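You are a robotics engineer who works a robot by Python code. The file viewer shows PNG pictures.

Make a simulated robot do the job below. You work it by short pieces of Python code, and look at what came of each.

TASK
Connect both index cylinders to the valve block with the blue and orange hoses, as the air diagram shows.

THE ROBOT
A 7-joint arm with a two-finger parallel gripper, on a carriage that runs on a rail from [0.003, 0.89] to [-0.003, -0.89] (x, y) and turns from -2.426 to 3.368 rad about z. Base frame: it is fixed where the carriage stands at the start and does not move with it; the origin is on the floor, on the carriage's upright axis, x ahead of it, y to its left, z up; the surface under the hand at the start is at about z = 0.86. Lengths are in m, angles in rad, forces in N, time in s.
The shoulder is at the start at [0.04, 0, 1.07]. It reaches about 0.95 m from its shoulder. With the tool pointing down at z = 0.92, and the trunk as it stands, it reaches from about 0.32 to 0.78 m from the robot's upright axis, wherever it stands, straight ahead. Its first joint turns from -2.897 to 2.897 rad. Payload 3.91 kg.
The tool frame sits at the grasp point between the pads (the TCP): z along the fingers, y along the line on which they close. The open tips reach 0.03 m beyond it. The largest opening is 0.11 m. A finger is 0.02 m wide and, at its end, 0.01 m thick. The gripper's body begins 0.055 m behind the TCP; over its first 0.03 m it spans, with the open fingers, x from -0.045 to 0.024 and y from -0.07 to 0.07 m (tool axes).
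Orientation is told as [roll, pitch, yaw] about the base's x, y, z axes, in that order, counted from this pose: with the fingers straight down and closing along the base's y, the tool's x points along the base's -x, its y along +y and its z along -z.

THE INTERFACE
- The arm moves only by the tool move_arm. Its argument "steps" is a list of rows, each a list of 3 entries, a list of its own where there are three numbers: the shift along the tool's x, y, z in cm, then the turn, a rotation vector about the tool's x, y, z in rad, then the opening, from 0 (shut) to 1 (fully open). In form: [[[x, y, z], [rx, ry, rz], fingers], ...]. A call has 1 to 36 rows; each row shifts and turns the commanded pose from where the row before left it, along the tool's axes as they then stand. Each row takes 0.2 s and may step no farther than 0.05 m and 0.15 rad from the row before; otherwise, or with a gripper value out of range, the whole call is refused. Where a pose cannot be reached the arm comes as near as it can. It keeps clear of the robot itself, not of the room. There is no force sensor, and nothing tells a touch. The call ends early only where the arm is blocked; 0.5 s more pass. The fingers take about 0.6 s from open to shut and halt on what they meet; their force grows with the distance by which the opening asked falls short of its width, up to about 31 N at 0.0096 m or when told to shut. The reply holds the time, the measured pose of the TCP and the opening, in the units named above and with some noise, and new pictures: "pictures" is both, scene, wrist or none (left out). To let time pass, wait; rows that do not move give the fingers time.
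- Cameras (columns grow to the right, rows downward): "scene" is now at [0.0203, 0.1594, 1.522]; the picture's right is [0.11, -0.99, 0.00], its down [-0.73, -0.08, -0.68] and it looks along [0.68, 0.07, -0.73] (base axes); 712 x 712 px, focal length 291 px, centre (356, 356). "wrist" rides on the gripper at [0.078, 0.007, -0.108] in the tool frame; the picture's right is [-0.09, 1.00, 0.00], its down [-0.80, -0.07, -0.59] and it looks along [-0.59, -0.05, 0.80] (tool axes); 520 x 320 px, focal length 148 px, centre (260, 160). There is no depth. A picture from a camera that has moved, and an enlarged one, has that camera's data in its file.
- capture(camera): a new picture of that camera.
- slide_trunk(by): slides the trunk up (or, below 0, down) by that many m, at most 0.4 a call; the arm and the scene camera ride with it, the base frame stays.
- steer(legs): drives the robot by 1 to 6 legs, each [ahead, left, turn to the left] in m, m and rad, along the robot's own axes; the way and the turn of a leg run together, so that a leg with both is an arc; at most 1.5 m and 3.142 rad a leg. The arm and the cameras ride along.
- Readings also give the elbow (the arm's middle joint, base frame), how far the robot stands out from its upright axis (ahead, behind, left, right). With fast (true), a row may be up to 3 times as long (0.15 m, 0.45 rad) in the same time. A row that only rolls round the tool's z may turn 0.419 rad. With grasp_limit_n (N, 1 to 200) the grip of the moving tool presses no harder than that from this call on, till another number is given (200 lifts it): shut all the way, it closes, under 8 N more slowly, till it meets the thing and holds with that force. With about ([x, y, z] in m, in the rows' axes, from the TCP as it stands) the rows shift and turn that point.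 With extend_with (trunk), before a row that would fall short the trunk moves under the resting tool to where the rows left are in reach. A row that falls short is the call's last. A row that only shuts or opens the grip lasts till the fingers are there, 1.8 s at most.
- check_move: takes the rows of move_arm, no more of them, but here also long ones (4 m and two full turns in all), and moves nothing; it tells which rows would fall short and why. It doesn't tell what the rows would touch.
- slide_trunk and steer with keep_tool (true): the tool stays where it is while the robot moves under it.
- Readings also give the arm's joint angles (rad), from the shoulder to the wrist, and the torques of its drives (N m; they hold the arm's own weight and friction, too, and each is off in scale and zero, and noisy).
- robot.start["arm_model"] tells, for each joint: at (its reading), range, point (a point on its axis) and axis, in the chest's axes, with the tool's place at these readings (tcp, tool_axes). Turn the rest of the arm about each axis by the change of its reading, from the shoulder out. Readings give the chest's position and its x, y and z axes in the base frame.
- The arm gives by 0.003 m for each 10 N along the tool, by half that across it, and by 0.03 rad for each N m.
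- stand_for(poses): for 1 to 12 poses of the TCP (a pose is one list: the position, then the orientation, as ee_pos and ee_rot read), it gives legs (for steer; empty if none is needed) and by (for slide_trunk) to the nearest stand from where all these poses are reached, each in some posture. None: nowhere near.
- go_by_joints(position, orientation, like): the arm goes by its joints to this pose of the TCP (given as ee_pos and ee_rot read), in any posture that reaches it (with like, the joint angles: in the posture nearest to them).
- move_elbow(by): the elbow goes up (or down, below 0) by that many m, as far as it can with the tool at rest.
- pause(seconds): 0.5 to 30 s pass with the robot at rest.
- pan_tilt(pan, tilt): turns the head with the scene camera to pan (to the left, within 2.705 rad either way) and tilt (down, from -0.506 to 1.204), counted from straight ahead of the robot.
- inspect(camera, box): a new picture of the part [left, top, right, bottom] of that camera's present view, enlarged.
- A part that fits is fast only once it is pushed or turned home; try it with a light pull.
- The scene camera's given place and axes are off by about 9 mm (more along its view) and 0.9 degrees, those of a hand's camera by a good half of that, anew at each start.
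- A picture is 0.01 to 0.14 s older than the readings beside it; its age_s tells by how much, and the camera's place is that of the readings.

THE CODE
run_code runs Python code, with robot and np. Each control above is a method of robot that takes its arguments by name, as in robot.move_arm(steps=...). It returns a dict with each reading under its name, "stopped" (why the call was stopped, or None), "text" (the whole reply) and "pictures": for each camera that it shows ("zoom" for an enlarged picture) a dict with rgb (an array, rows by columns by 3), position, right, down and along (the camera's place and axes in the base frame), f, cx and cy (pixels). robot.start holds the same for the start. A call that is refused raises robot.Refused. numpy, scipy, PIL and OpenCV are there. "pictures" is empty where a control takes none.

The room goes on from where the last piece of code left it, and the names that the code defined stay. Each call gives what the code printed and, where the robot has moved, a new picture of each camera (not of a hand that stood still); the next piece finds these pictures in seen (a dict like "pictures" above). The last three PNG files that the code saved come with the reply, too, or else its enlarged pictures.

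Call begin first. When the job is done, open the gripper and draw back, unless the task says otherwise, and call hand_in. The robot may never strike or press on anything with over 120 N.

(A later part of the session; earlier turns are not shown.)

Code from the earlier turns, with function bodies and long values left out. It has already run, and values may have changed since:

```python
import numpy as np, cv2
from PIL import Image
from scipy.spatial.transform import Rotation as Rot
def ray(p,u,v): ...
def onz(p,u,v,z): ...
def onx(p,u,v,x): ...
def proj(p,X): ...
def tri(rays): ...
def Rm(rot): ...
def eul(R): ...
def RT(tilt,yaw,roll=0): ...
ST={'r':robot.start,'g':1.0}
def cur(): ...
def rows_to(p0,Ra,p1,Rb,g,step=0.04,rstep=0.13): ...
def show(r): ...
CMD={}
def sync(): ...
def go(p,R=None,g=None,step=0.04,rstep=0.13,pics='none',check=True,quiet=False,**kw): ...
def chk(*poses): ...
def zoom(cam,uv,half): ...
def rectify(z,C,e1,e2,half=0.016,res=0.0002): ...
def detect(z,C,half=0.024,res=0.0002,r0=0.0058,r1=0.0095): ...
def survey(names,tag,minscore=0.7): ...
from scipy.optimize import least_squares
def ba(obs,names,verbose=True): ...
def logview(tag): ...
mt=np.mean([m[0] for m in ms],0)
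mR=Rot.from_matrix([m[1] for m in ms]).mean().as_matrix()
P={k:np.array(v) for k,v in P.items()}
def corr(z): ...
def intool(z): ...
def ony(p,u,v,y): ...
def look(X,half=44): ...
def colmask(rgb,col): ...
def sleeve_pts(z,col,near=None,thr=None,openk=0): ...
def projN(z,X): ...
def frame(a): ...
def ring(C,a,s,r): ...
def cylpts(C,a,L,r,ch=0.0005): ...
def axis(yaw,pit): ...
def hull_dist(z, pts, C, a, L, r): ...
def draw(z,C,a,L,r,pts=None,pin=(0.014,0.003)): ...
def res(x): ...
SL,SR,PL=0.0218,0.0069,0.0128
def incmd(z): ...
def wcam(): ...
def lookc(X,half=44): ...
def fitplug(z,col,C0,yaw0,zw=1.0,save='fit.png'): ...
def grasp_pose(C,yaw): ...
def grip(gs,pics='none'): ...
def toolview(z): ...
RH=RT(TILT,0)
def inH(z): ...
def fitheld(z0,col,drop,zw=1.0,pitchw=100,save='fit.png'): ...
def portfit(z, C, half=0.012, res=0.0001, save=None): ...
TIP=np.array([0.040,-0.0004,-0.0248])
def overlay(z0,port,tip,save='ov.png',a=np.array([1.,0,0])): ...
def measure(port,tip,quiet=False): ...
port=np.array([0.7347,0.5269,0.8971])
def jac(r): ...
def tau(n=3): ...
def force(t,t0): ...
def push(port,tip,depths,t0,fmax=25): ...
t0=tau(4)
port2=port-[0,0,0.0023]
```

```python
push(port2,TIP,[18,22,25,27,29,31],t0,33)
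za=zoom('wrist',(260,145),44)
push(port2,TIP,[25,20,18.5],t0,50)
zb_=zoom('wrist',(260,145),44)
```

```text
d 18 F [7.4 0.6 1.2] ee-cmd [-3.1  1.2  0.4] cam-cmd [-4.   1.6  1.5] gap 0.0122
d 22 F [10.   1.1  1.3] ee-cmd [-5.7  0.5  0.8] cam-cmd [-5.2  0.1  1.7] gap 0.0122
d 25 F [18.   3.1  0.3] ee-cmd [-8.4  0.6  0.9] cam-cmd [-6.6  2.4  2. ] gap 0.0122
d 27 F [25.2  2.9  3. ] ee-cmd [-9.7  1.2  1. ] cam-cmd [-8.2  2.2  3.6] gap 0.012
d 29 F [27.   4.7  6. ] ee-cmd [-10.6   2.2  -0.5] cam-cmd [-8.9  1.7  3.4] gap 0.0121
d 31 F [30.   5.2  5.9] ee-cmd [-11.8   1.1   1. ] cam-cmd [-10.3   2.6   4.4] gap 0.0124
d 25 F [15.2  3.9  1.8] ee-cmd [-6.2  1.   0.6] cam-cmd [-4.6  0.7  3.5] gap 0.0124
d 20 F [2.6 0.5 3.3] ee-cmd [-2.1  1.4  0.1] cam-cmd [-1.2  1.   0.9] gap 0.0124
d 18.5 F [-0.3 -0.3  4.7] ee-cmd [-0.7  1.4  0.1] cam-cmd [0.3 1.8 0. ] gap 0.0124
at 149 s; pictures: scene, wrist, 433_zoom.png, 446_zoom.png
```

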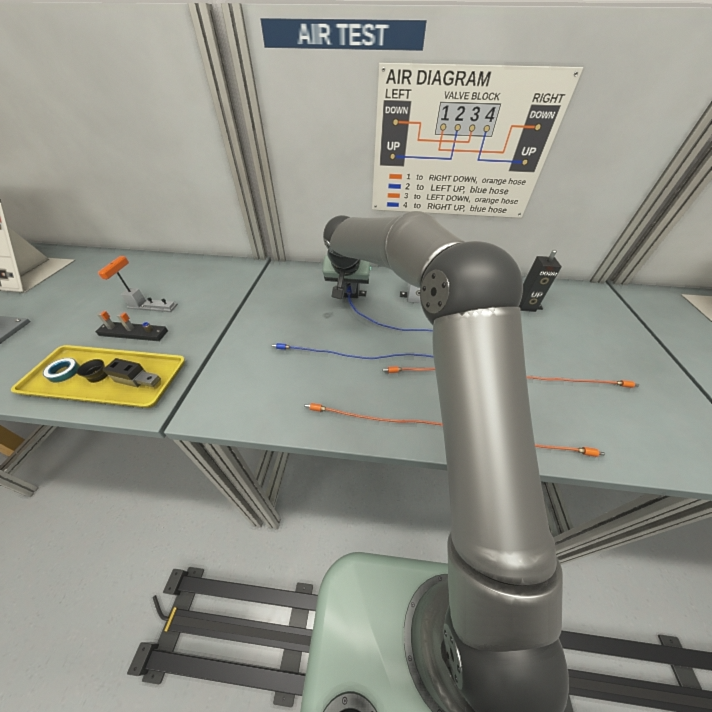

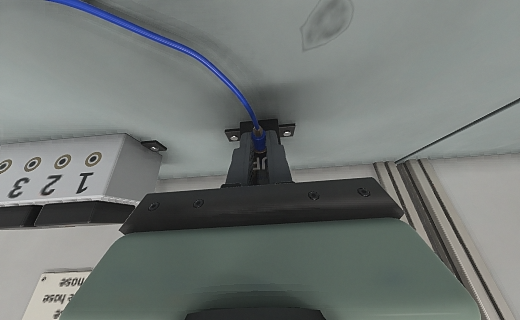

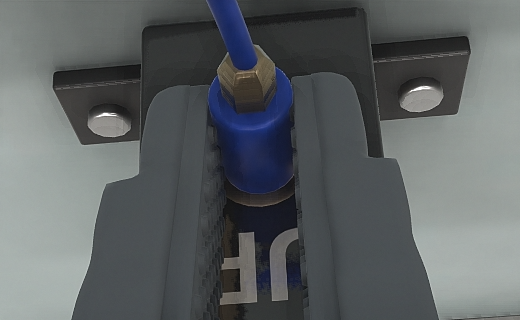

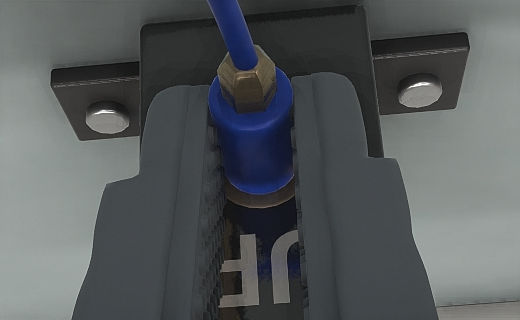

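```python
push(port2,TIP,[22],t0,50)
grip([0.1,0.14,0.2,0.27,0.3,0.3])
r=go(CMD['p']+[-0.02,0,0.035],step=0.015)
r=go([0.66,0.50,0.99],RT(30,0),g=0.8)
chk(([0.685,0.45,0.95],RT(15,60)))
r=go([0.66,0.46,0.96],RT(15,55));robot.pause(seconds=0.5)
zz=lookc(P['LU']-[0.01,0,0])
zs_=robot.inspect(camera='scene',box=[320,255,390,325])
```

```text
d 22 F [ 7.8 -0.2  5.4] ee-cmd [-4.   1.3  0.3] cam-cmd [-2.9  0.1  0.7] gap 0.0124
gap 0.0327 None
t 153.8 pos [0.6969 0.5273 0.9545] rot [  0.1 -29.9  -0.1] gap 0.0335 stop None
  q [-0.182, 0.648, 0.398, 1.265, -0.611, 0.86, 0.759] tau [-1.52, -27.63, 1.2, -11.2, -0.61, 0.09, 0.12] elbow [0.2909, 0.3435, 1.2014]
  err mm [ 0.2  0.  -0.1] deg [ 0.1   0.09 -0.06]
t 154.7 pos [0.6586 0.4982 0.991 ] rot [  0.1 -29.8  -0.1] gap 0.0877 stop None
  q [-0.115, 0.501, 0.422, 1.408, -0.557, 0.853, 0.726] tau [-1.28, -23.71, 1.37, -11.26, -0.55, 0.01, 0.03] elbow [0.2491, 0.3215, 1.2339]
  err mm [-1.4 -1.8  1. ] deg [ 0.1   0.21 -0.06]
every row is in reach
t 156.8 pos [0.6609 0.4611 0.9608] rot [  0.2 -15.   55.1] gap 0.0877 stop None
  q [0.222, 0.728, 0.815, 1.215, -0.394, 1.166, -0.457] tau [-0.75, -27.34, 4.12, -9.43, -0.13, 0.01, 0.1] elbow [0.311, 0.2471, 1.1862]
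  err mm [0.9 1.1 0.8] deg [0.09 0.21 0.12]
at 157 s; pictures: scene, wrist, 458_zoom.png, 459_zoom.png
```

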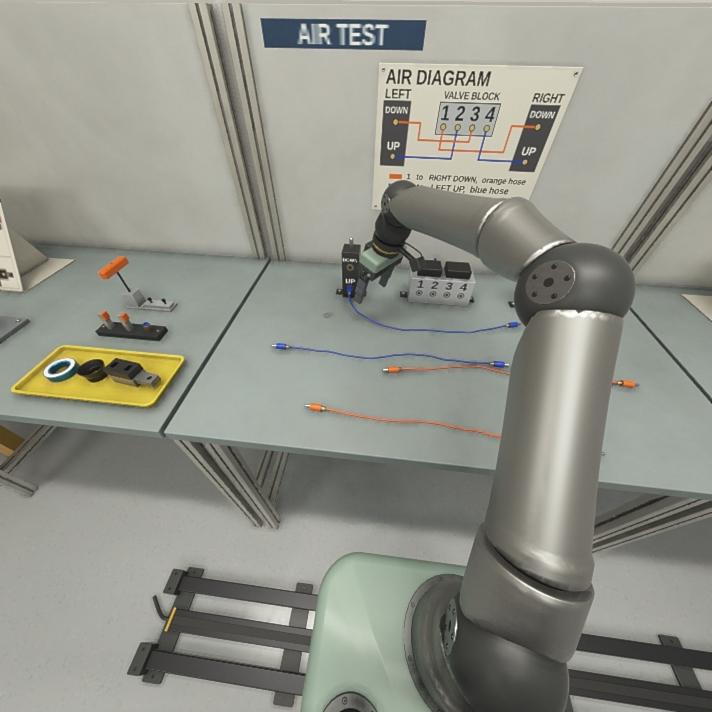

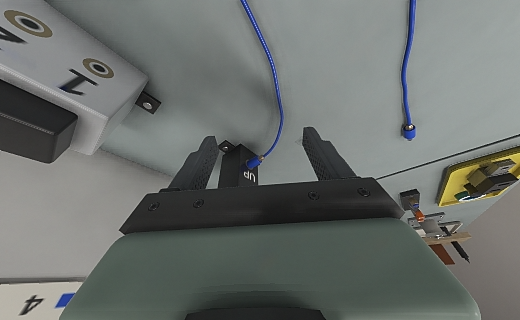

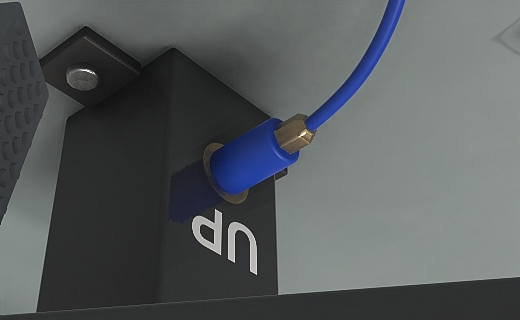

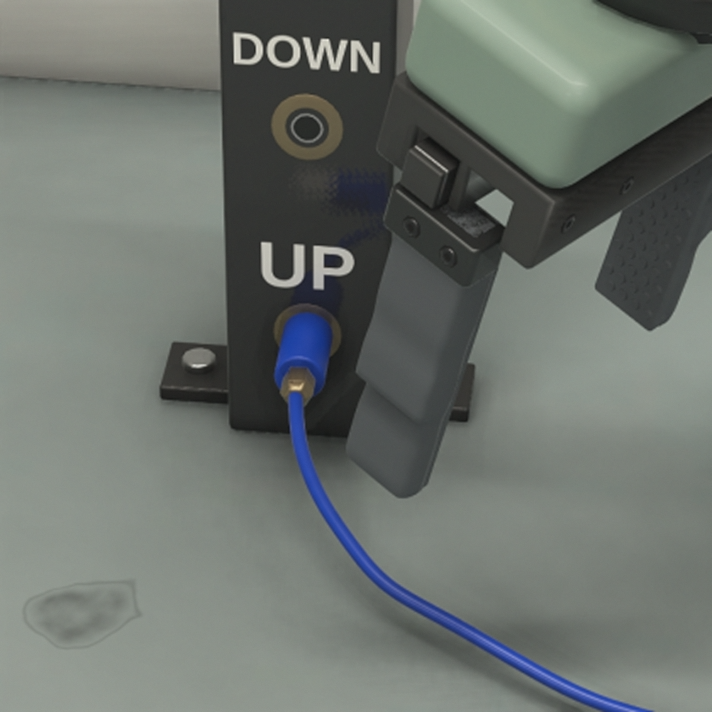

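```python
def seatfit(zs,n,col,save='seat.png'):
    # each view is referred to the port ring seen in it; fit the sleeve's front-face offset and tilt
    vs=[];ims=[]
    for z in zs:
        X,ro,ri,k=portfit(z,P[n]);print('ring',X,round(ro*1000,2),k)
        z=dict(z);z['position']=z['position']+P[n]-X
        uv=proj(z,P[n]-[0.011,0,0]);vs.append((z,sleeve_pts(z,col,near=(uv[0],uv[1],40))))
    def mod(x):
        a=axis(x[3],x[4]);return P[n]+x[:3]/1000-a*SL/2,a
    def res(x): return np.r_[np.concatenate([hull_dist(z,p[::2],*mod(x),SL,SR) for z,p in vs]),x[1]*2,x[2]*2]
    s=least_squares(res,np.zeros(5),loss='cauchy',f_scale=2,x_scale=[1,1,1,.05,.05]);s=least_squares(res,s.x,loss='cauchy',f_scale=0.7,x_scale=[1,1,1,.05,.05])
    print(n,'front offset mm',s.x[:3].round(2),'yaw,pitch',np.degrees(s.x[3:]).round(1))
    for z,p in vs:
        im=draw(z,*mod(s.x),SL,SR,None,(0,0.0094));u=(proj(z,P[n]-[0.011,0,0])*2).astype(int)
        im=cv2.copyMakeBorder(im,200,200,200,200,cv2.BORDER_CONSTANT);ims.append(im[u[1]:u[1]+400,u[0]:u[0]+400])
    Image.fromarray(np.hstack(ims)).save(save)
zA=zz
r=go([0.62,0.48,1.09],RT(10,55))
r=go([0.715,0.50,1.10],RT(-8,90),g=1.0);robot.pause(seconds=0.5)
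zB=lookc(P['LU']-[0.01,0,0],half=43)
Image.fromarray(zB['rgb'][80:240,160:360]).resize((1000,800),Image.BICUBIC).save('gap.png')
seatfit([zA],'LU','b')
```

```text
t 158.5 pos [0.6197 0.4795 1.0912] rot [ 0.1 -9.6 55.1] gap 0.0877 stop None
  q [0.091, 0.634, 0.799, 0.948, -0.372, 1.552, -0.421] tau [-0.7, -26.78, 2.8, -8.61, -0.06, 0.11, 0.09] elbow [0.2895, 0.2868, 1.2095]
  err mm [-0.3 -0.5  1.2] deg [-0.24  0.31  0.08]
t 159.7 pos [0.6563 0.4875 1.0951] rot [-1.4 -3.2 68.6] gap 0.1093 stop None
  q [-0.236, 0.944, 0.675, 0.234, -0.569, 1.953, -0.792] tau [-1.15, -29.99, 1.08, -7.14, -0.09, 0.25, 0.05] elbow [0.3573, 0.3795, 1.1196]
  err mm [-58.7 -12.5  -4.9] deg [ 10.76  -3.44 -21.29]
ring [0.7347 0.5249 0.8964] 9.63 42
LU front offset mm [ 0.06  0.43 -0.3 ] yaw,pitch [ 4.9 -3.7]
at 160 s; pictures: scene, wrist, gap.png, seat.png
```

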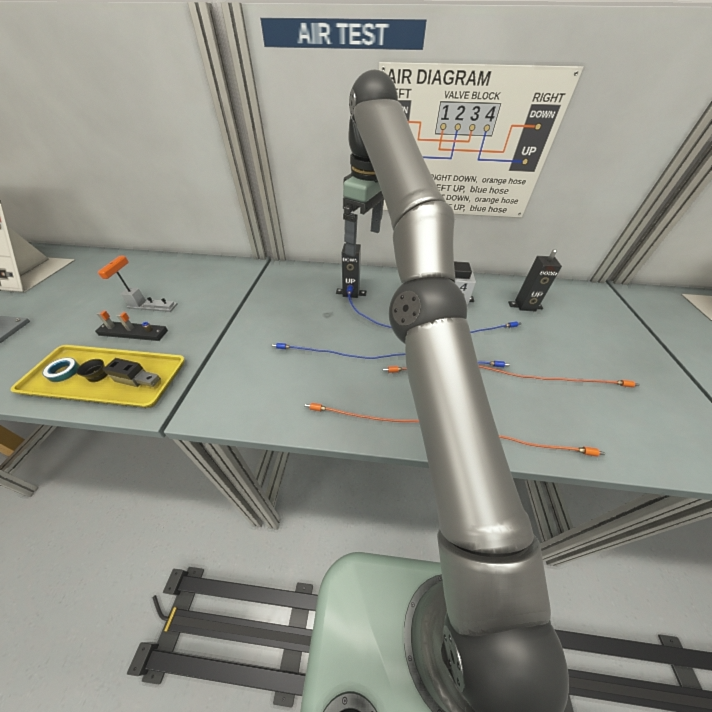

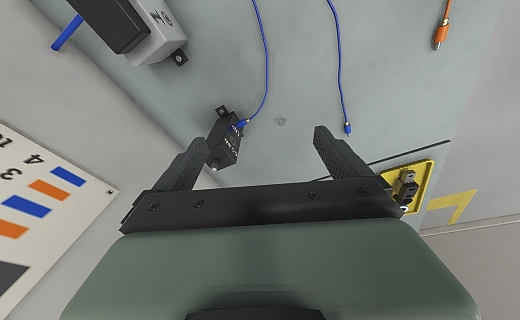

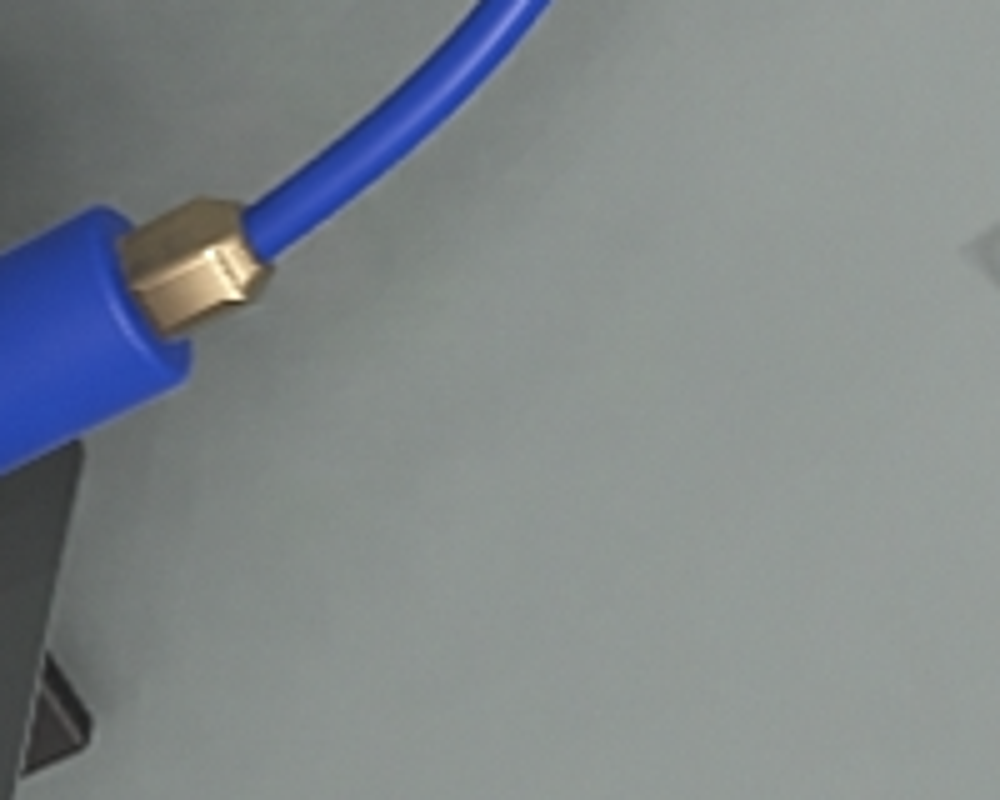

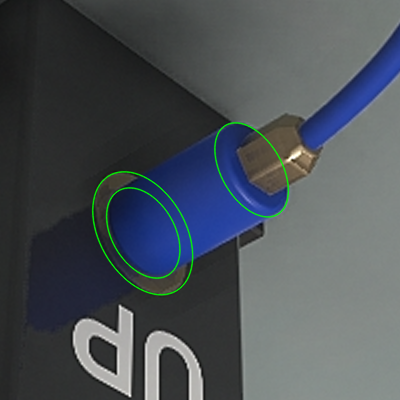

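```python
print(ST['r']['text'][:400])
def campose():
    w=robot.capture(camera='wrist')['pictures']['wrist']
    Rt=np.array([w['right'],w['down'],w['along']]).T@mR.T
    return np.array(w['position'])-Rt@mt,Rt
def sync():
    ST['r']=robot.pause(seconds=0.5)
    p1,R1=cur();p2,R2=campose()
    CMD['p']=(p1+p2)/2;CMD['R']=Rot.from_matrix([R1,R2]).mean().as_matrix()
ERR=[]
def go(p,R=None,g=None,step=0.04,rstep=0.13,pics='none',quiet=False,tol=0.016,**kw):
    p=np.array(p,float)
    if R is None: R=CMD['R']
    if g is None: g=ST['g']
    rows=rows_to(CMD['p'],CMD['R'],p,R,g,step,rstep)
    if np.linalg.norm(p-CMD['p'])>0.02 or len(rows)>4:
        t=robot.check_move(steps=rows[:36])['text']
        if 'every row is in reach' not in t: print(t);raise RuntimeError('reach')
    for i in range(0,len(rows),36):
        r=robot.move_arm(steps=rows[i:i+36],pictures=pics,**kw); ST['r']=r
        if r['stopped']: break
    ST['g']=g
    CMD['p'],CMD['R']=p,R
    pm,Rm_=cur()
    e=pm-p; er=Rot.from_matrix(Rm_@R.T).as_rotvec()
    bad=r['stopped'] or np.linalg.norm(e)>tol or np.linalg.norm(er)>0.08
    if not quiet or bad:
        print('pos',pm,'rot',np.degrees(r['ee_rot']).round(1),'gap',r['finger_gap'],'q',np.round(r['joint angles'],2),'err',(e*1000).round(1),np.degrees(er).round(2))
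    if bad:
        print(r['text']); sync(); raise RuntimeError('stopped')
    return r
sync()
zB=lookc(P['LU']-[0.01,0,0],half=43)
Image.fromarray(zB['rgb'][80:240,160:360]).resize((1000,800),Image.BICUBIC).save('gap.png')
seatfit([zA,zB],'LU','b')
r=go([0.58,0.44,1.05],RT(10,30))
r=go([0.56,0.25,1.03],RT(10,-30))
r=go([0.58,0.17,1.0],RT(10,-70))
```

```text
time_s: 159.7
ee_pos: [0.6563, 0.4875, 1.0951]
ee_rot: [-0.024, -0.055, 1.197]
finger_gap: 0.1093
joint angles: [-0.236, 0.944, 0.675, 0.234, -0.569, 1.953, -0.792]
joint torques: [-1.15, -29.99, 1.08, -7.14, -0.09, 0.25, 0.05]
elbow: [0.3573, 0.3795, 1.1196]
out of reach, approached as far as the arm can: row 3 (row 3: the arm is stretched; short by 0.011 m and 0.087 rad)
joints allow a turn abou
ring [0.7347 0.5249 0.8964] 9.63 42
Traceback (most recent call last):
  File "code32", line 36, in <module>
    seatfit([zA,zB],'LU','b')
    ~~~~~~~^^^^^^^^^^^^^^^^^^
  File "code31", line 6, in seatfit
    X,ro,ri,k=portfit(z,P[n]);print('ring',X,round(ro*1000,2),k)
              ~~~~~~~^^^^^^^^
  File "code20", line 21, in portfit
    s=least_squares(fres,[*c,94,0.6],loss='cauchy',f_scale=1.0);c=s.x[:2]
  File "code20", line 20, in <lambda>
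    fres=lambda x:np.r_[np.hypot(E[:,0]-x[0],E[:,1]-x[1])-np.where(E[:,2]==0,x[2]*x[3],x[2]),(x[3]-0.6)*100]
                                 ~^^^^^
IndexError: too many indices for array: array is 1-dimensional, but 2 were indexed
at 161 s; pictures: scene, wrist, gap.png
```

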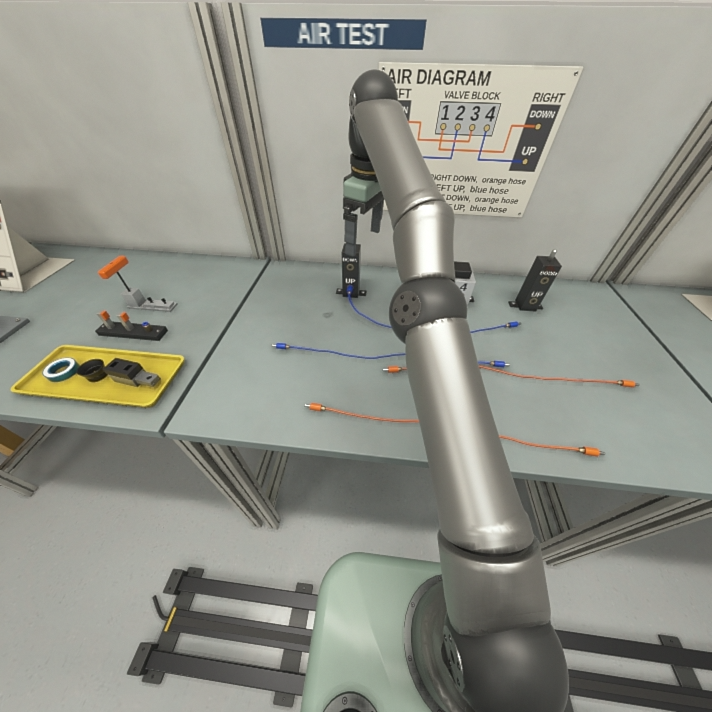

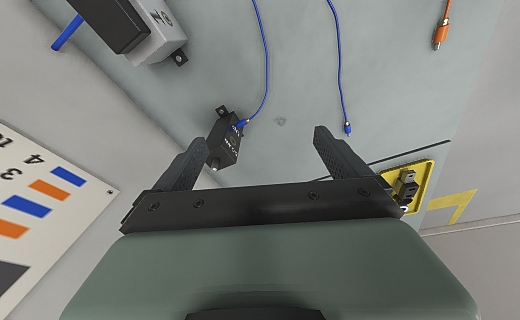

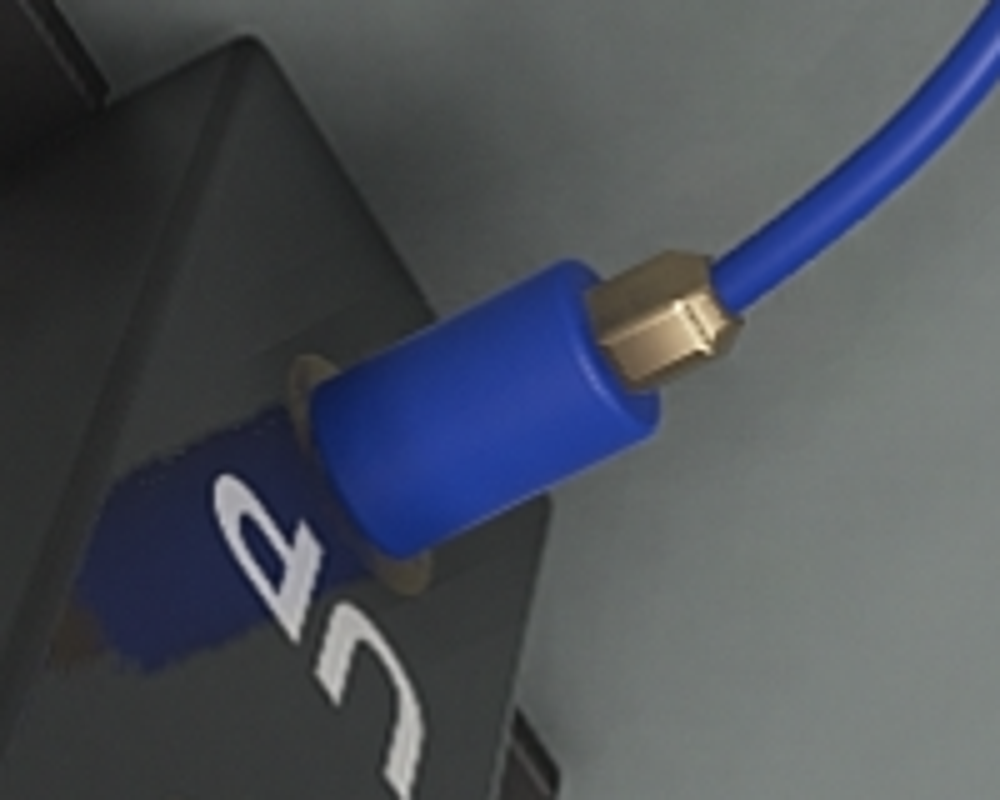

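```python
sc=robot.capture(camera='scene')['pictures']['scene']
for n,uv in dict(b1R=(514,325),b2R=(499,364),b2L=(281,347),o1L=(393,370),o1R=(628,383),LU=(350,292)).items(): print(n,onz(sc,*uv,0.868))
r=go([0.58,0.44,1.05],RT(10,30))
r=go([0.56,0.27,1.03],RT(10,-30))
r=go([0.60,0.15,1.0],RT(10,-70),g=0.6)
```

```text
b1R [0.6392 0.0897 0.868 ]
b2R [0.4953 0.1596 0.868 ]
b2L [0.4963 0.673  0.868 ]
o1L [0.4517 0.4014 0.868 ]
o1R [ 0.4682 -0.1062  0.868 ]
LU [0.7411 0.5338 0.868 ]
pos [0.5777 0.4402 1.0501] rot [ 0.2 -9.9 29.9] gap 0.1093 q [ 0.26  0.43  0.78  1.36 -0.29  1.3  -0.03] err [-2.3  0.2  0.1] [ 0.12  0.24 -0.05]
pos [0.5587 0.2687 1.0328] rot [  0.   -9.9 -30.3] gap 0.1093 q [ 0.37  0.27  0.48  1.56 -0.24  1.21  0.68] err [-1.3 -1.3  2.8] [ 0.07  0.13 -0.25]
pos [0.5994 0.1489 1.0025] rot [ -0.5  -9.7 -70.2] gap 0.0663 q [ 0.39  0.46  0.31  1.35 -0.3   1.29  1.19] err [-0.6 -1.1  2.5] [ 0.09  0.51 -0.32]
at 166 s; pictures: scene, wrist
```

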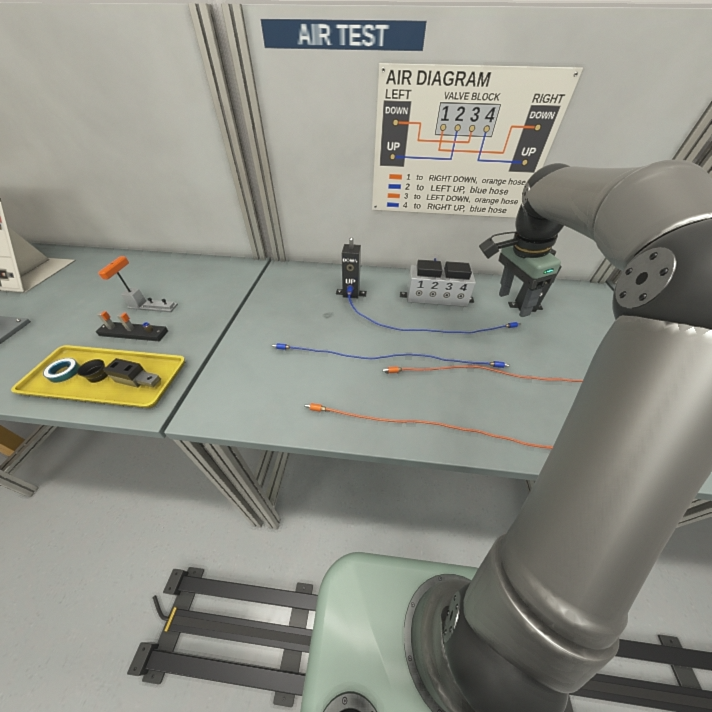

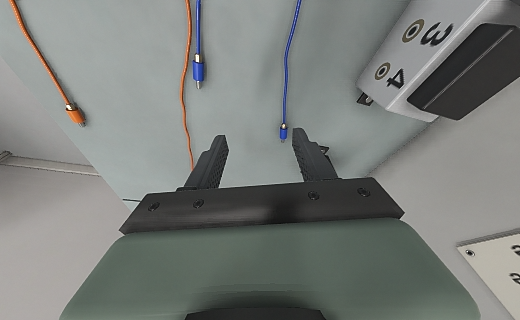

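```python
def note_err():
    ST['r']=robot.pause(seconds=0.5)
    p1,R1=cur();p2,R2=campose()
    ERR.append(np.r_[(p1+p2)/2-CMD['p'],Rot.from_matrix([R1@CMD['R'].T,R2@CMD['R'].T]).mean().as_rotvec()])
def trim():
    e=np.mean(ERR,0);print('trim',(e[:3]*1000).round(1),np.degrees(e[3:]).round(2),'from',(np.array(ERR)[:,:3]*1000).round(1).tolist())
    CMD['p']=CMD['p']+e[:3];CMD['R']=Rot.from_rotvec(e[3:]).as_matrix()@CMD['R'];ERR.clear()
note_err()
C=onz(wcam(),283,134,0.868);yw=np.radians(-68)
z=lookc(C);C,yw=fitplug(z,'b',C,yw)
p,R=grasp_pose(C,yw)
go(p+[0,0,0.07],RT(22,np.degrees(yw)),g=0.36);note_err()
go(p+[0,0,0.045],R);note_err()
trim()
go(p+[0,0,0.03],R);robot.pause(seconds=0.5)
z=lookc(C);fitplug(z,'b',C,yw,zw=0.01);C,yw=fitplug(z,'b',C,yw)
```

```text
plug [0.6634 0.0913 0.8676] yaw -71.61 medres 0.62 cam-cmd [ 0.2 -0.9  2.2]
pos [0.6565 0.1054 0.9644] rot [ -0.2 -22.  -71.6] gap 0.0394 q [ 0.3   0.61  0.21  1.24 -0.51  1.18  1.28] err [-2.  -0.6  1.6] [-0.07  0.2  -0.09]
pos [0.6567 0.1069 0.939 ] rot [ -0.1 -30.  -71.7] gap 0.0394 q [ 0.22  0.59  0.14  1.37 -0.65  1.05  1.43] err [-1.8  0.9  1.2] [-0.04  0.04 -0.15]
trim [-1.1 -0.1  1.9] [-0.02  0.19 -0.11] from [[-0.6, -0.9, 2.2], [-1.8, -0.7, 1.9], [-0.8, 1.3, 1.8]]
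pos [0.6571 0.1068 0.9235] rot [ -0.1 -30.  -71.7] gap 0.0394 q [ 0.24  0.6   0.16  1.4  -0.68  1.02  1.46] err [-1.4  0.8  0.7] [-0.04  0.04 -0.15]
plug [0.6643 0.0868 0.8656] yaw -72.14 medres 0.46 cam-cmd [-0.8 -0.2 -0.2]
plug [0.6638 0.0886 0.867 ] yaw -72.01 medres 0.59 cam-cmd [-0.8 -0.2 -0.2]
at 171 s; pictures: scene, wrist, fit.png
```

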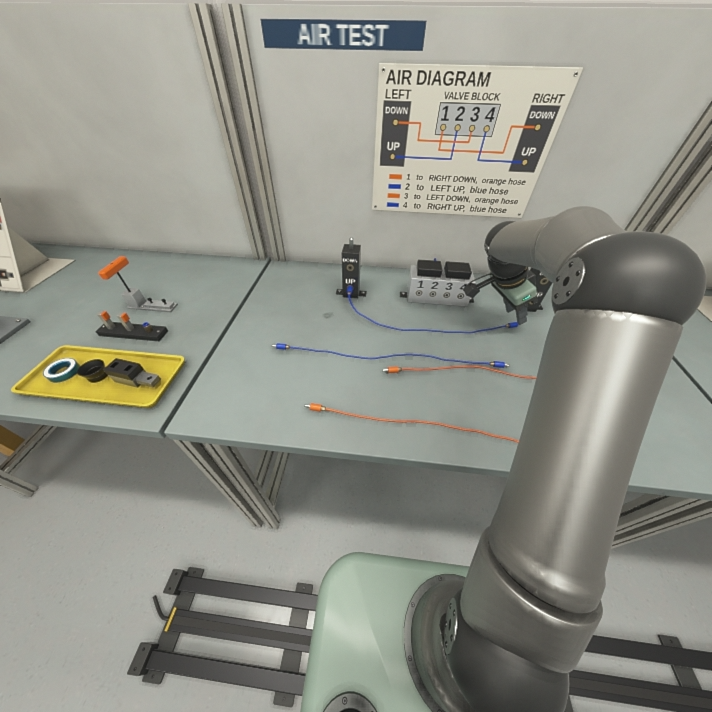

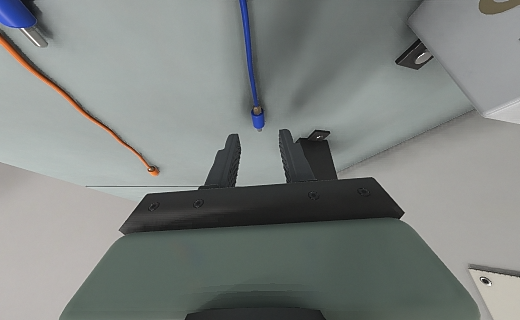

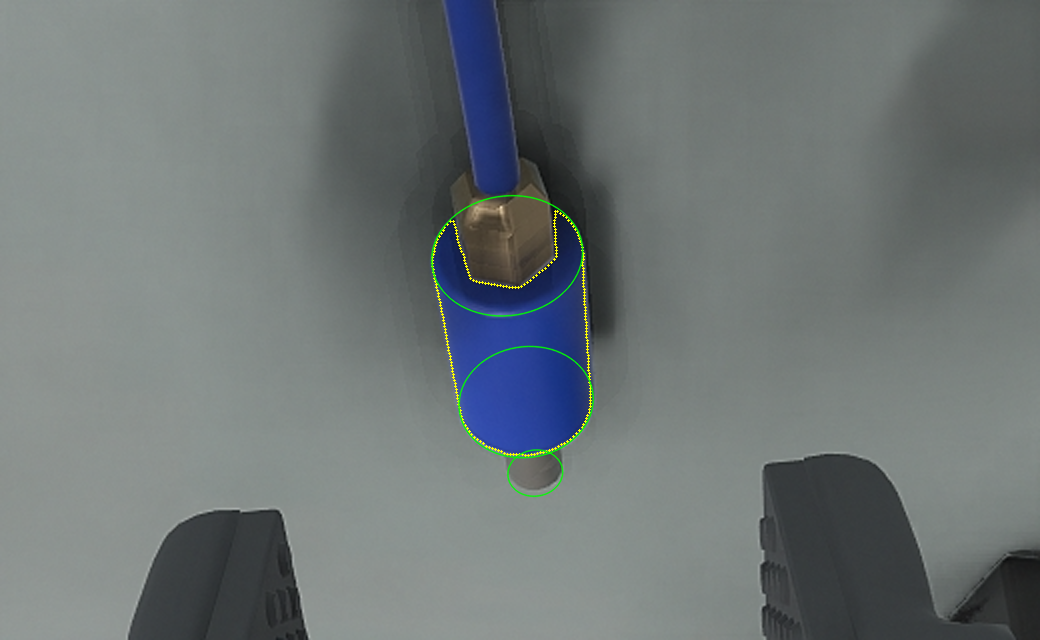

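```python
p,R=grasp_pose(np.array([0.6632,0.0905,0.868]),yw)
go(p+[0,0,0.004],R,step=0.012)
t0=tau(4)
for dz in [2,1,0,-1,-2,-3,-4]:
    go(p+[0,0,dz/1000],R,quiet=True);F=force(tau(3),t0);pc,_=campose()
    z=lookc(C);Cx=onz(z,*(lambda q:(q.max(0)+q.min(0))/2)(sleeve_pts(z,'b',near=(260,160,120))),0.868)
    print(dz,round(CMD['p'][2],4),'F',F.round(1),'ee',cur()[0][2],'cam',pc[2].round(4),'plug',Cx)
    if F[2]<-4: break
```

```text
pos [0.6555 0.1039 0.8965] rot [ -0.1 -30.  -71.7] gap 0.0394 q [ 0.23  0.63  0.14  1.43 -0.69  0.97  1.5 ] err [-2.9 -1.3 -0.3] [-0.04  0.04  0.24]
2 0.8948 F [ 0.  -0.1 -0.2] ee 0.8955 cam 0.8948 plug [0.6627 0.0898 0.868 ]
1 0.8938 F [-0.  -0.2 -0.1] ee 0.8928 cam 0.8935 plug [0.6618 0.0891 0.868 ]
0 0.8928 F [ 0.1 -0.1 -0.4] ee 0.8926 cam 0.8919 plug [0.6628 0.0892 0.868 ]
-1 0.8918 F [-0.1 -0.2 -0.2] ee 0.8919 cam 0.8909 plug [0.6628 0.0892 0.868 ]
-2 0.8908 F [-0.3  0.1 -3.6] ee 0.8919 cam 0.8908 plug [0.6624 0.0908 0.868 ]
-3 0.8898 F [-0.   0.2 -8.5] ee 0.8919 cam 0.8904 plug [0.662  0.0924 0.868 ]
at 186 s; pictures: scene, wrist, 522_zoom.png, 528_zoom.png, 534_zoom.png
```

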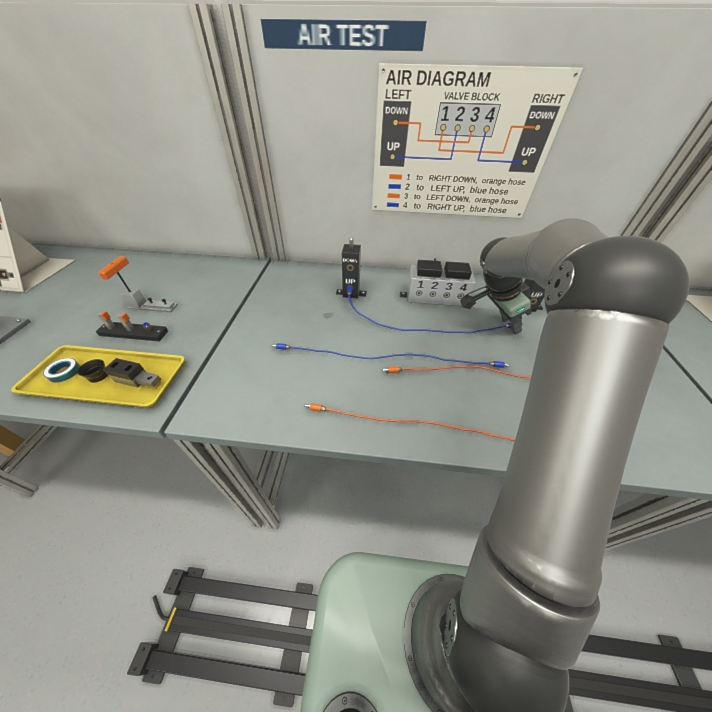

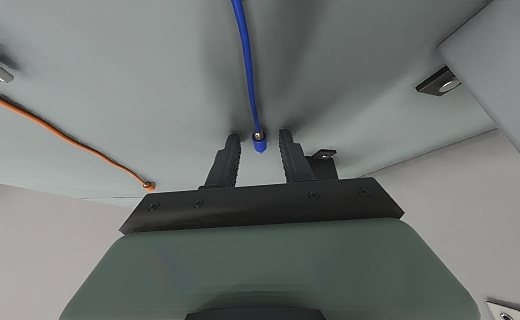

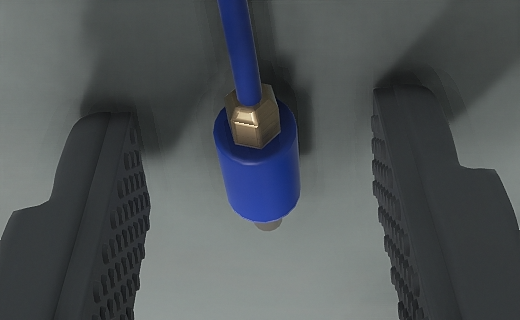

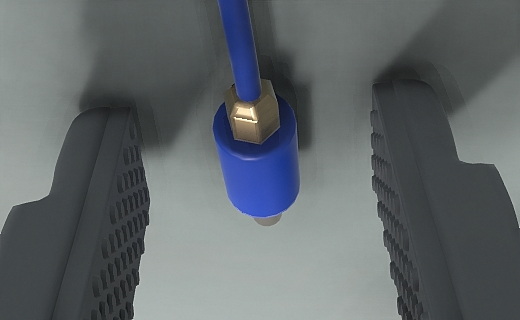

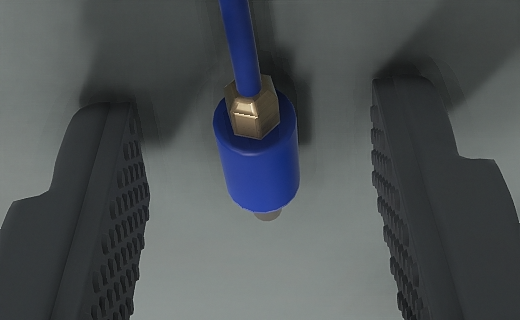

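```python
ALONG=0.016
go(p+[0,0,0.0002],R,quiet=True);robot.pause(seconds=0.5)
z=lookc(C);C,yw=fitplug(z,'b',C,yw,zw=3)
p,R=grasp_pose(C,yw)
go(p,R);robot.pause(seconds=0.5)
z=lookc(C);C,yw=fitplug(z,'b',C,yw,zw=3)
print('along',(C-CMD['p'])@axis(yw,0))
grip([0.26,0.19,0.15,0.12,0.08,0.0,0.0])
zg0=zoom('wrist',(260,140),44)
go(p+[0,0,0.04],step=0.01);robot.pause(seconds=0.5)
zg1=zoom('wrist',(260,140),44)
Ch,ah=fitheld(zg0,'b',0.0248,zw=3,pitchw=300)
Image.fromarray(np.vstack([zg0['rgb'],zg1['rgb']])).save('held.png')
```

```text
plug [0.6636 0.088  0.8677] yaw -72.37 medres 0.7 cam-cmd [-1.7  1.2 -1. ]
pos [0.6568 0.1033 0.8898] rot [ -0.1 -30.1 -72.2] gap 0.0395 q [ 0.22  0.64  0.14  1.43 -0.69  0.97  1.51] err [-2.   0.1 -3. ] [-0.11  0.07  0.12]
plug [0.6636 0.0878 0.8678] yaw -72.22 medres 0.67 cam-cmd [-1.4  0.2 -2.7]
along 0.016160541915993958
gap 0.0125 None
pos [0.6567 0.1034 0.932 ] rot [ -0.1 -30.1 -72.2] gap 0.0125 q [ 0.23  0.6   0.15  1.37 -0.66  1.04  1.44] err [-2.1  0.2 -0.8] [-0.11  0.07  0.12]
held [ 16.26  -0.45 -24.81] yaw,pitch [0.02 0.03] tip [ 39.96  -0.44 -24.8 ]
at 191 s; pictures: scene, wrist, fit.png, held.png
```

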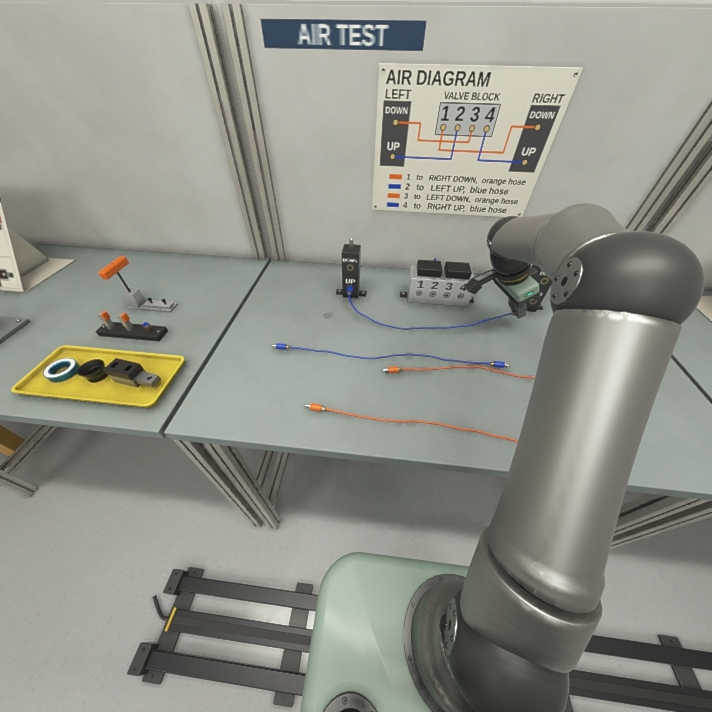

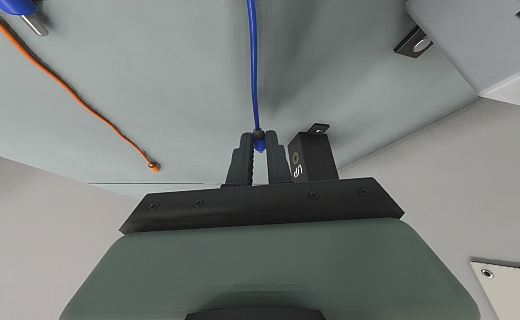

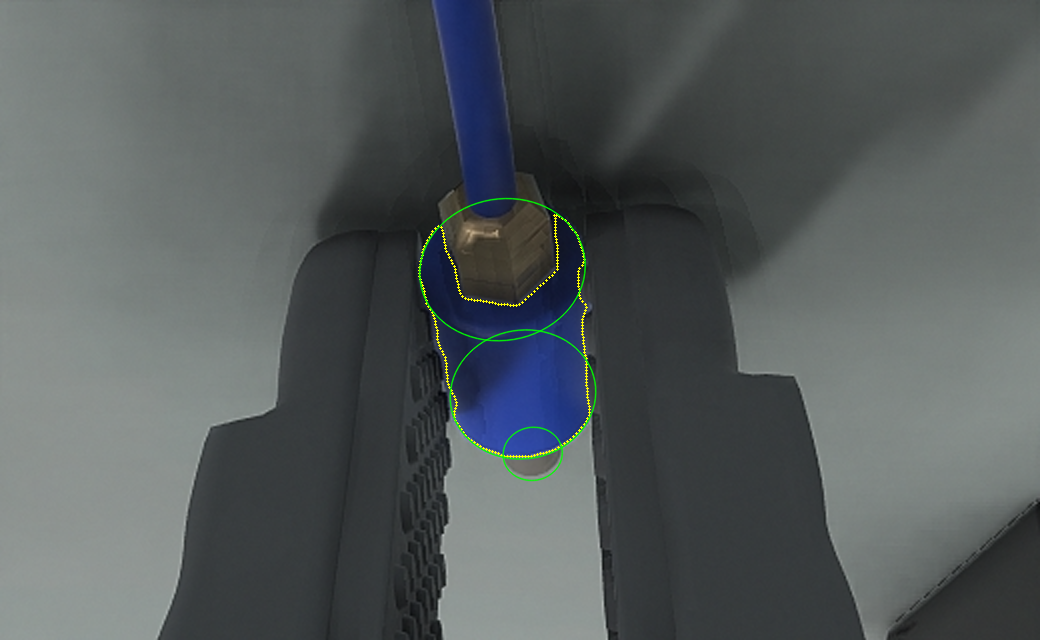

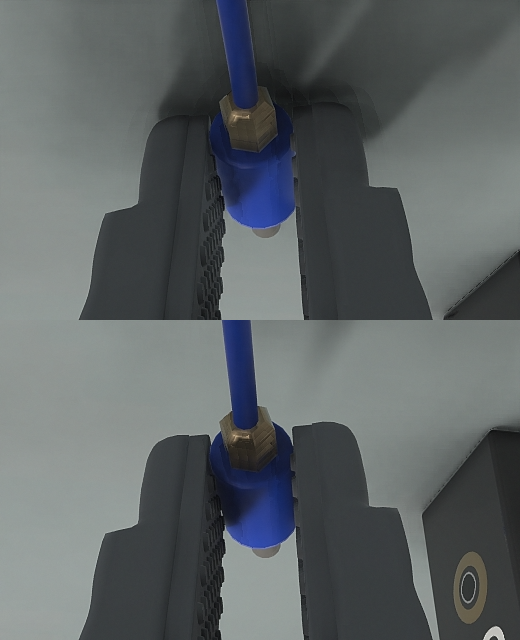

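```python
XF=0.7388
for k in P: P[k][0]=XF; P[k][2]=0.8952 if k not in('LD','RD') else 0.9582
P['LU'][1]=P['LD'][1]=0.527
go([0.635,0.18,0.94],RT(30,-40),step=0.025,rstep=0.1)
go([0.635,0.29,0.94],RH,step=0.025,rstep=0.1)
go(P['2']-TIP+[-0.035,0,0.008],RH,step=0.02)
X,z0=measure(P['2'],TIP)
for n in '1234':
    try: zz=lookc(P[n]);print(n,portfit(zz,P[n]))
    except Exception as e: print(n,'x')
```

```text
pos [0.6344 0.1806 0.9394] rot [ -0.1 -30.2 -40. ] gap 0.0125 q [ 0.29  0.41  0.29  1.68 -0.65  0.74  1.07] err [-0.6  0.6 -0.6] [-0.16 -0.12 -0.02]
pos [0.6339 0.2896 0.9391] rot [ -0.2 -30.1   0.1] gap 0.0125 q [ 0.48  0.39  0.63  1.77 -0.5   0.56  0.41] err [-1.1 -0.4 -0.9] [-0.15 -0.14  0.03]
pos [0.6628 0.2977 0.9284] rot [ -0.1 -30.1   0.1] gap 0.0125 q [ 0.41  0.48  0.59  1.68 -0.55  0.58  0.44] err [-1.   0.5  0.4] [-0.1  -0.08  0.06]
port-tip mm [35.   -0.71 -8.47] port [0.7388 0.2961 0.8947] r 9.44 181 cam-cmd [-0.7  0.3 -1.3]
1 (array([0.7388, 0.3346, 0.8948]), np.float64(0.009416438831300169), np.float64(0.6355822251237645), np.int64(170))
2 (array([0.7388, 0.2961, 0.8948]), np.float64(0.009445716744723918), np.float64(0.6326720011525657), np.int64(179))
3 (array([0.7388, 0.2576, 0.8948]), np.float64(0.009453843756491519), np.float64(0.6347944221734243), np.int64(40))
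4 (array([0.7388, 0.219 , 0.8947]), np.float64(0.009448234273164166), np.float64(0.6328021617825684), np.int64(240))
at 196 s; pictures: scene, wrist, port.png, ov.png
```

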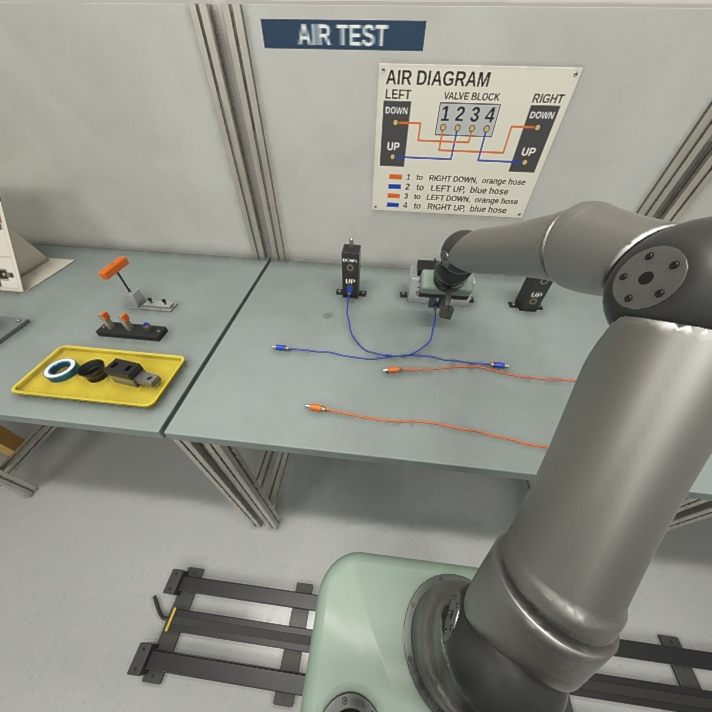

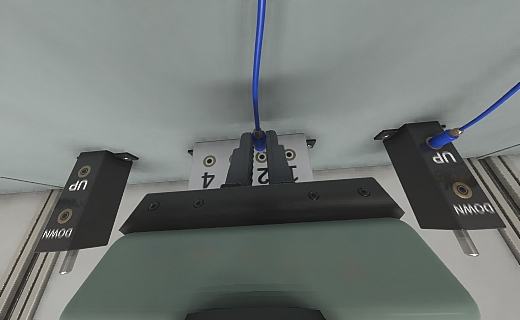

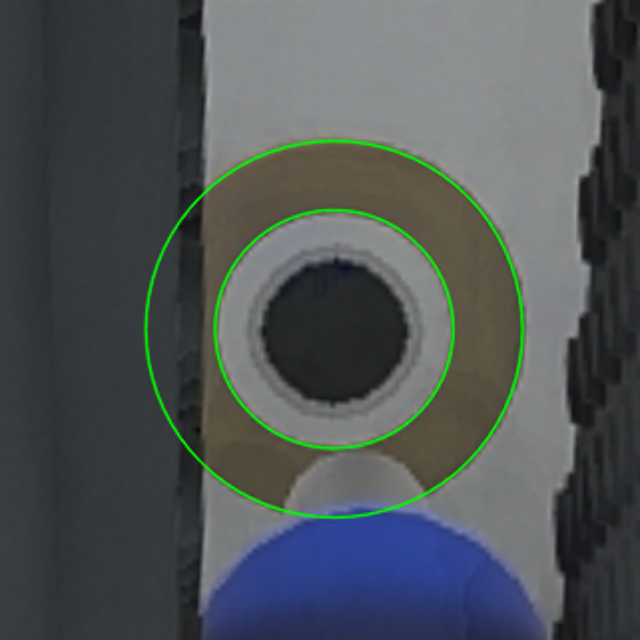

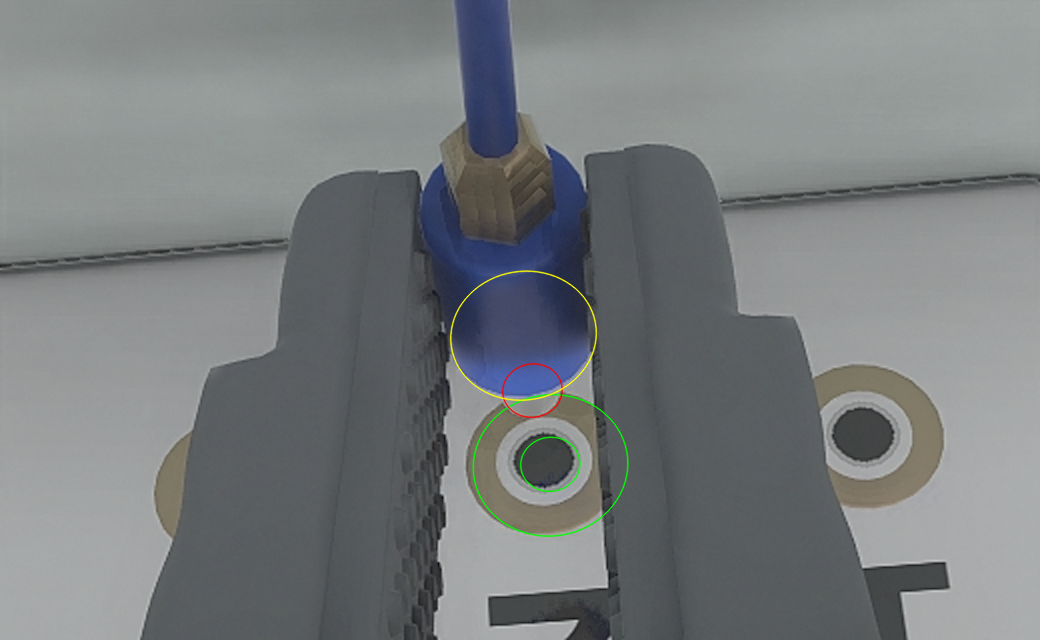

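```python
def align(n,X,tip,ds=(-12,-6,-3)):
    port=X.copy()
    for d in ds:
        go(port-tip+[d/1000,0,0],step=0.006,quiet=True)
        X,z0=measure(port,tip)
        if np.linalg.norm(X-port)<0.003: port=port+(X-port)*(1.0 if d<-8 else 0.6)
        else: print('odd reading')
    return port
def insert(port,tip,depths=(0,3,6,9,12,14,16,17.5,19,20.5,22,23.5),fstop=17,dmin=10.5):
    port=port.copy();t0=tau(4);log=[]
    for d in depths:
        go(port-tip+[d/1000,0,0],step=0.001,quiet=True)
        t=tau(2);F=force(t,t0);pc,_=campose();act=d+((cur()[0][0]+pc[0])/2-CMD['p'][0])*1000
        print('d',d,'act',round(act,1),'F',F.round(1),'yz',port[1:],'gap',ST['r']['finger_gap'])
        if act>1.5:
            port[1]-=np.clip(np.sign(F[1])*max(abs(F[1])-1.5,0)*0.0001,-.0004,.0004)
            port[2]-=np.clip(np.sign(F[2])*max(abs(F[2])-1.5,0)*0.00012,-.0005,.0005)
        if F[0]>fstop or (F[0]>11 and act<3): break
    z0=zoom('wrist',(260,145),44);Image.fromarray(z0['rgb']).resize((1040,640),Image.BICUBIC).save('in.png')
    return port,t0,d,act
port=align('2',X,TIP)
port,t0,d,act=insert(port,TIP)
```

```text
port-tip mm [12.    0.39  1.45] port [0.7388 0.2965 0.8962] r 9.47 149 cam-cmd [-0.   0.2 -1.1]
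port-tip mm [ 6.   -0.54 -0.47] port [0.7388 0.2959 0.8957] r 9.54 129 cam-cmd [-1.7  1.  -1.2]
port-tip mm [ 3.   -0.87 -0.3 ] port [0.7388 0.2953 0.8956] r 9.55 116 cam-cmd [-1.8  2.1 -1.8]
d 0 act -1.7 F [-0.2  0.3 -0.1] yz [0.2956 0.8957] gap 0.0125
d 3 act 1.2 F [ 0.4  0.1 -0.8] yz [0.2956 0.8957] gap 0.0125
d 6 act 2.3 F [ 3.9 -1.4 -0.5] yz [0.2956 0.8957] gap 0.0125
d 9 act 5.5 F [ 4.1 -1.4 -2.6] yz [0.2956 0.8957] gap 0.0125
d 12 act 7.5 F [ 9.7 -0.8 -2. ] yz [0.2956 0.8959] gap 0.0125
d 14 act 8.2 F [12.2 -0.7  0. ] yz [0.2956 0.8959] gap 0.0125
d 16 act 11.1 F [ 9.4 -0.7  0.3] yz [0.2956 0.8959] gap 0.0125
d 17.5 act 12.0 F [10.3  0.7 -1.5] yz [0.2956 0.8959] gap 0.0125
d 19 act 12.0 F [15.5 -0.6 -1.5] yz [0.2956 0.8959] gap 0.0125
d 20.5 act 12.5 F [18.3 -0.1 -1.4] yz [0.2956 0.8959] gap 0.0125
at 221 s; pictures: scene, wrist, port.png, ov.png, in.png
```

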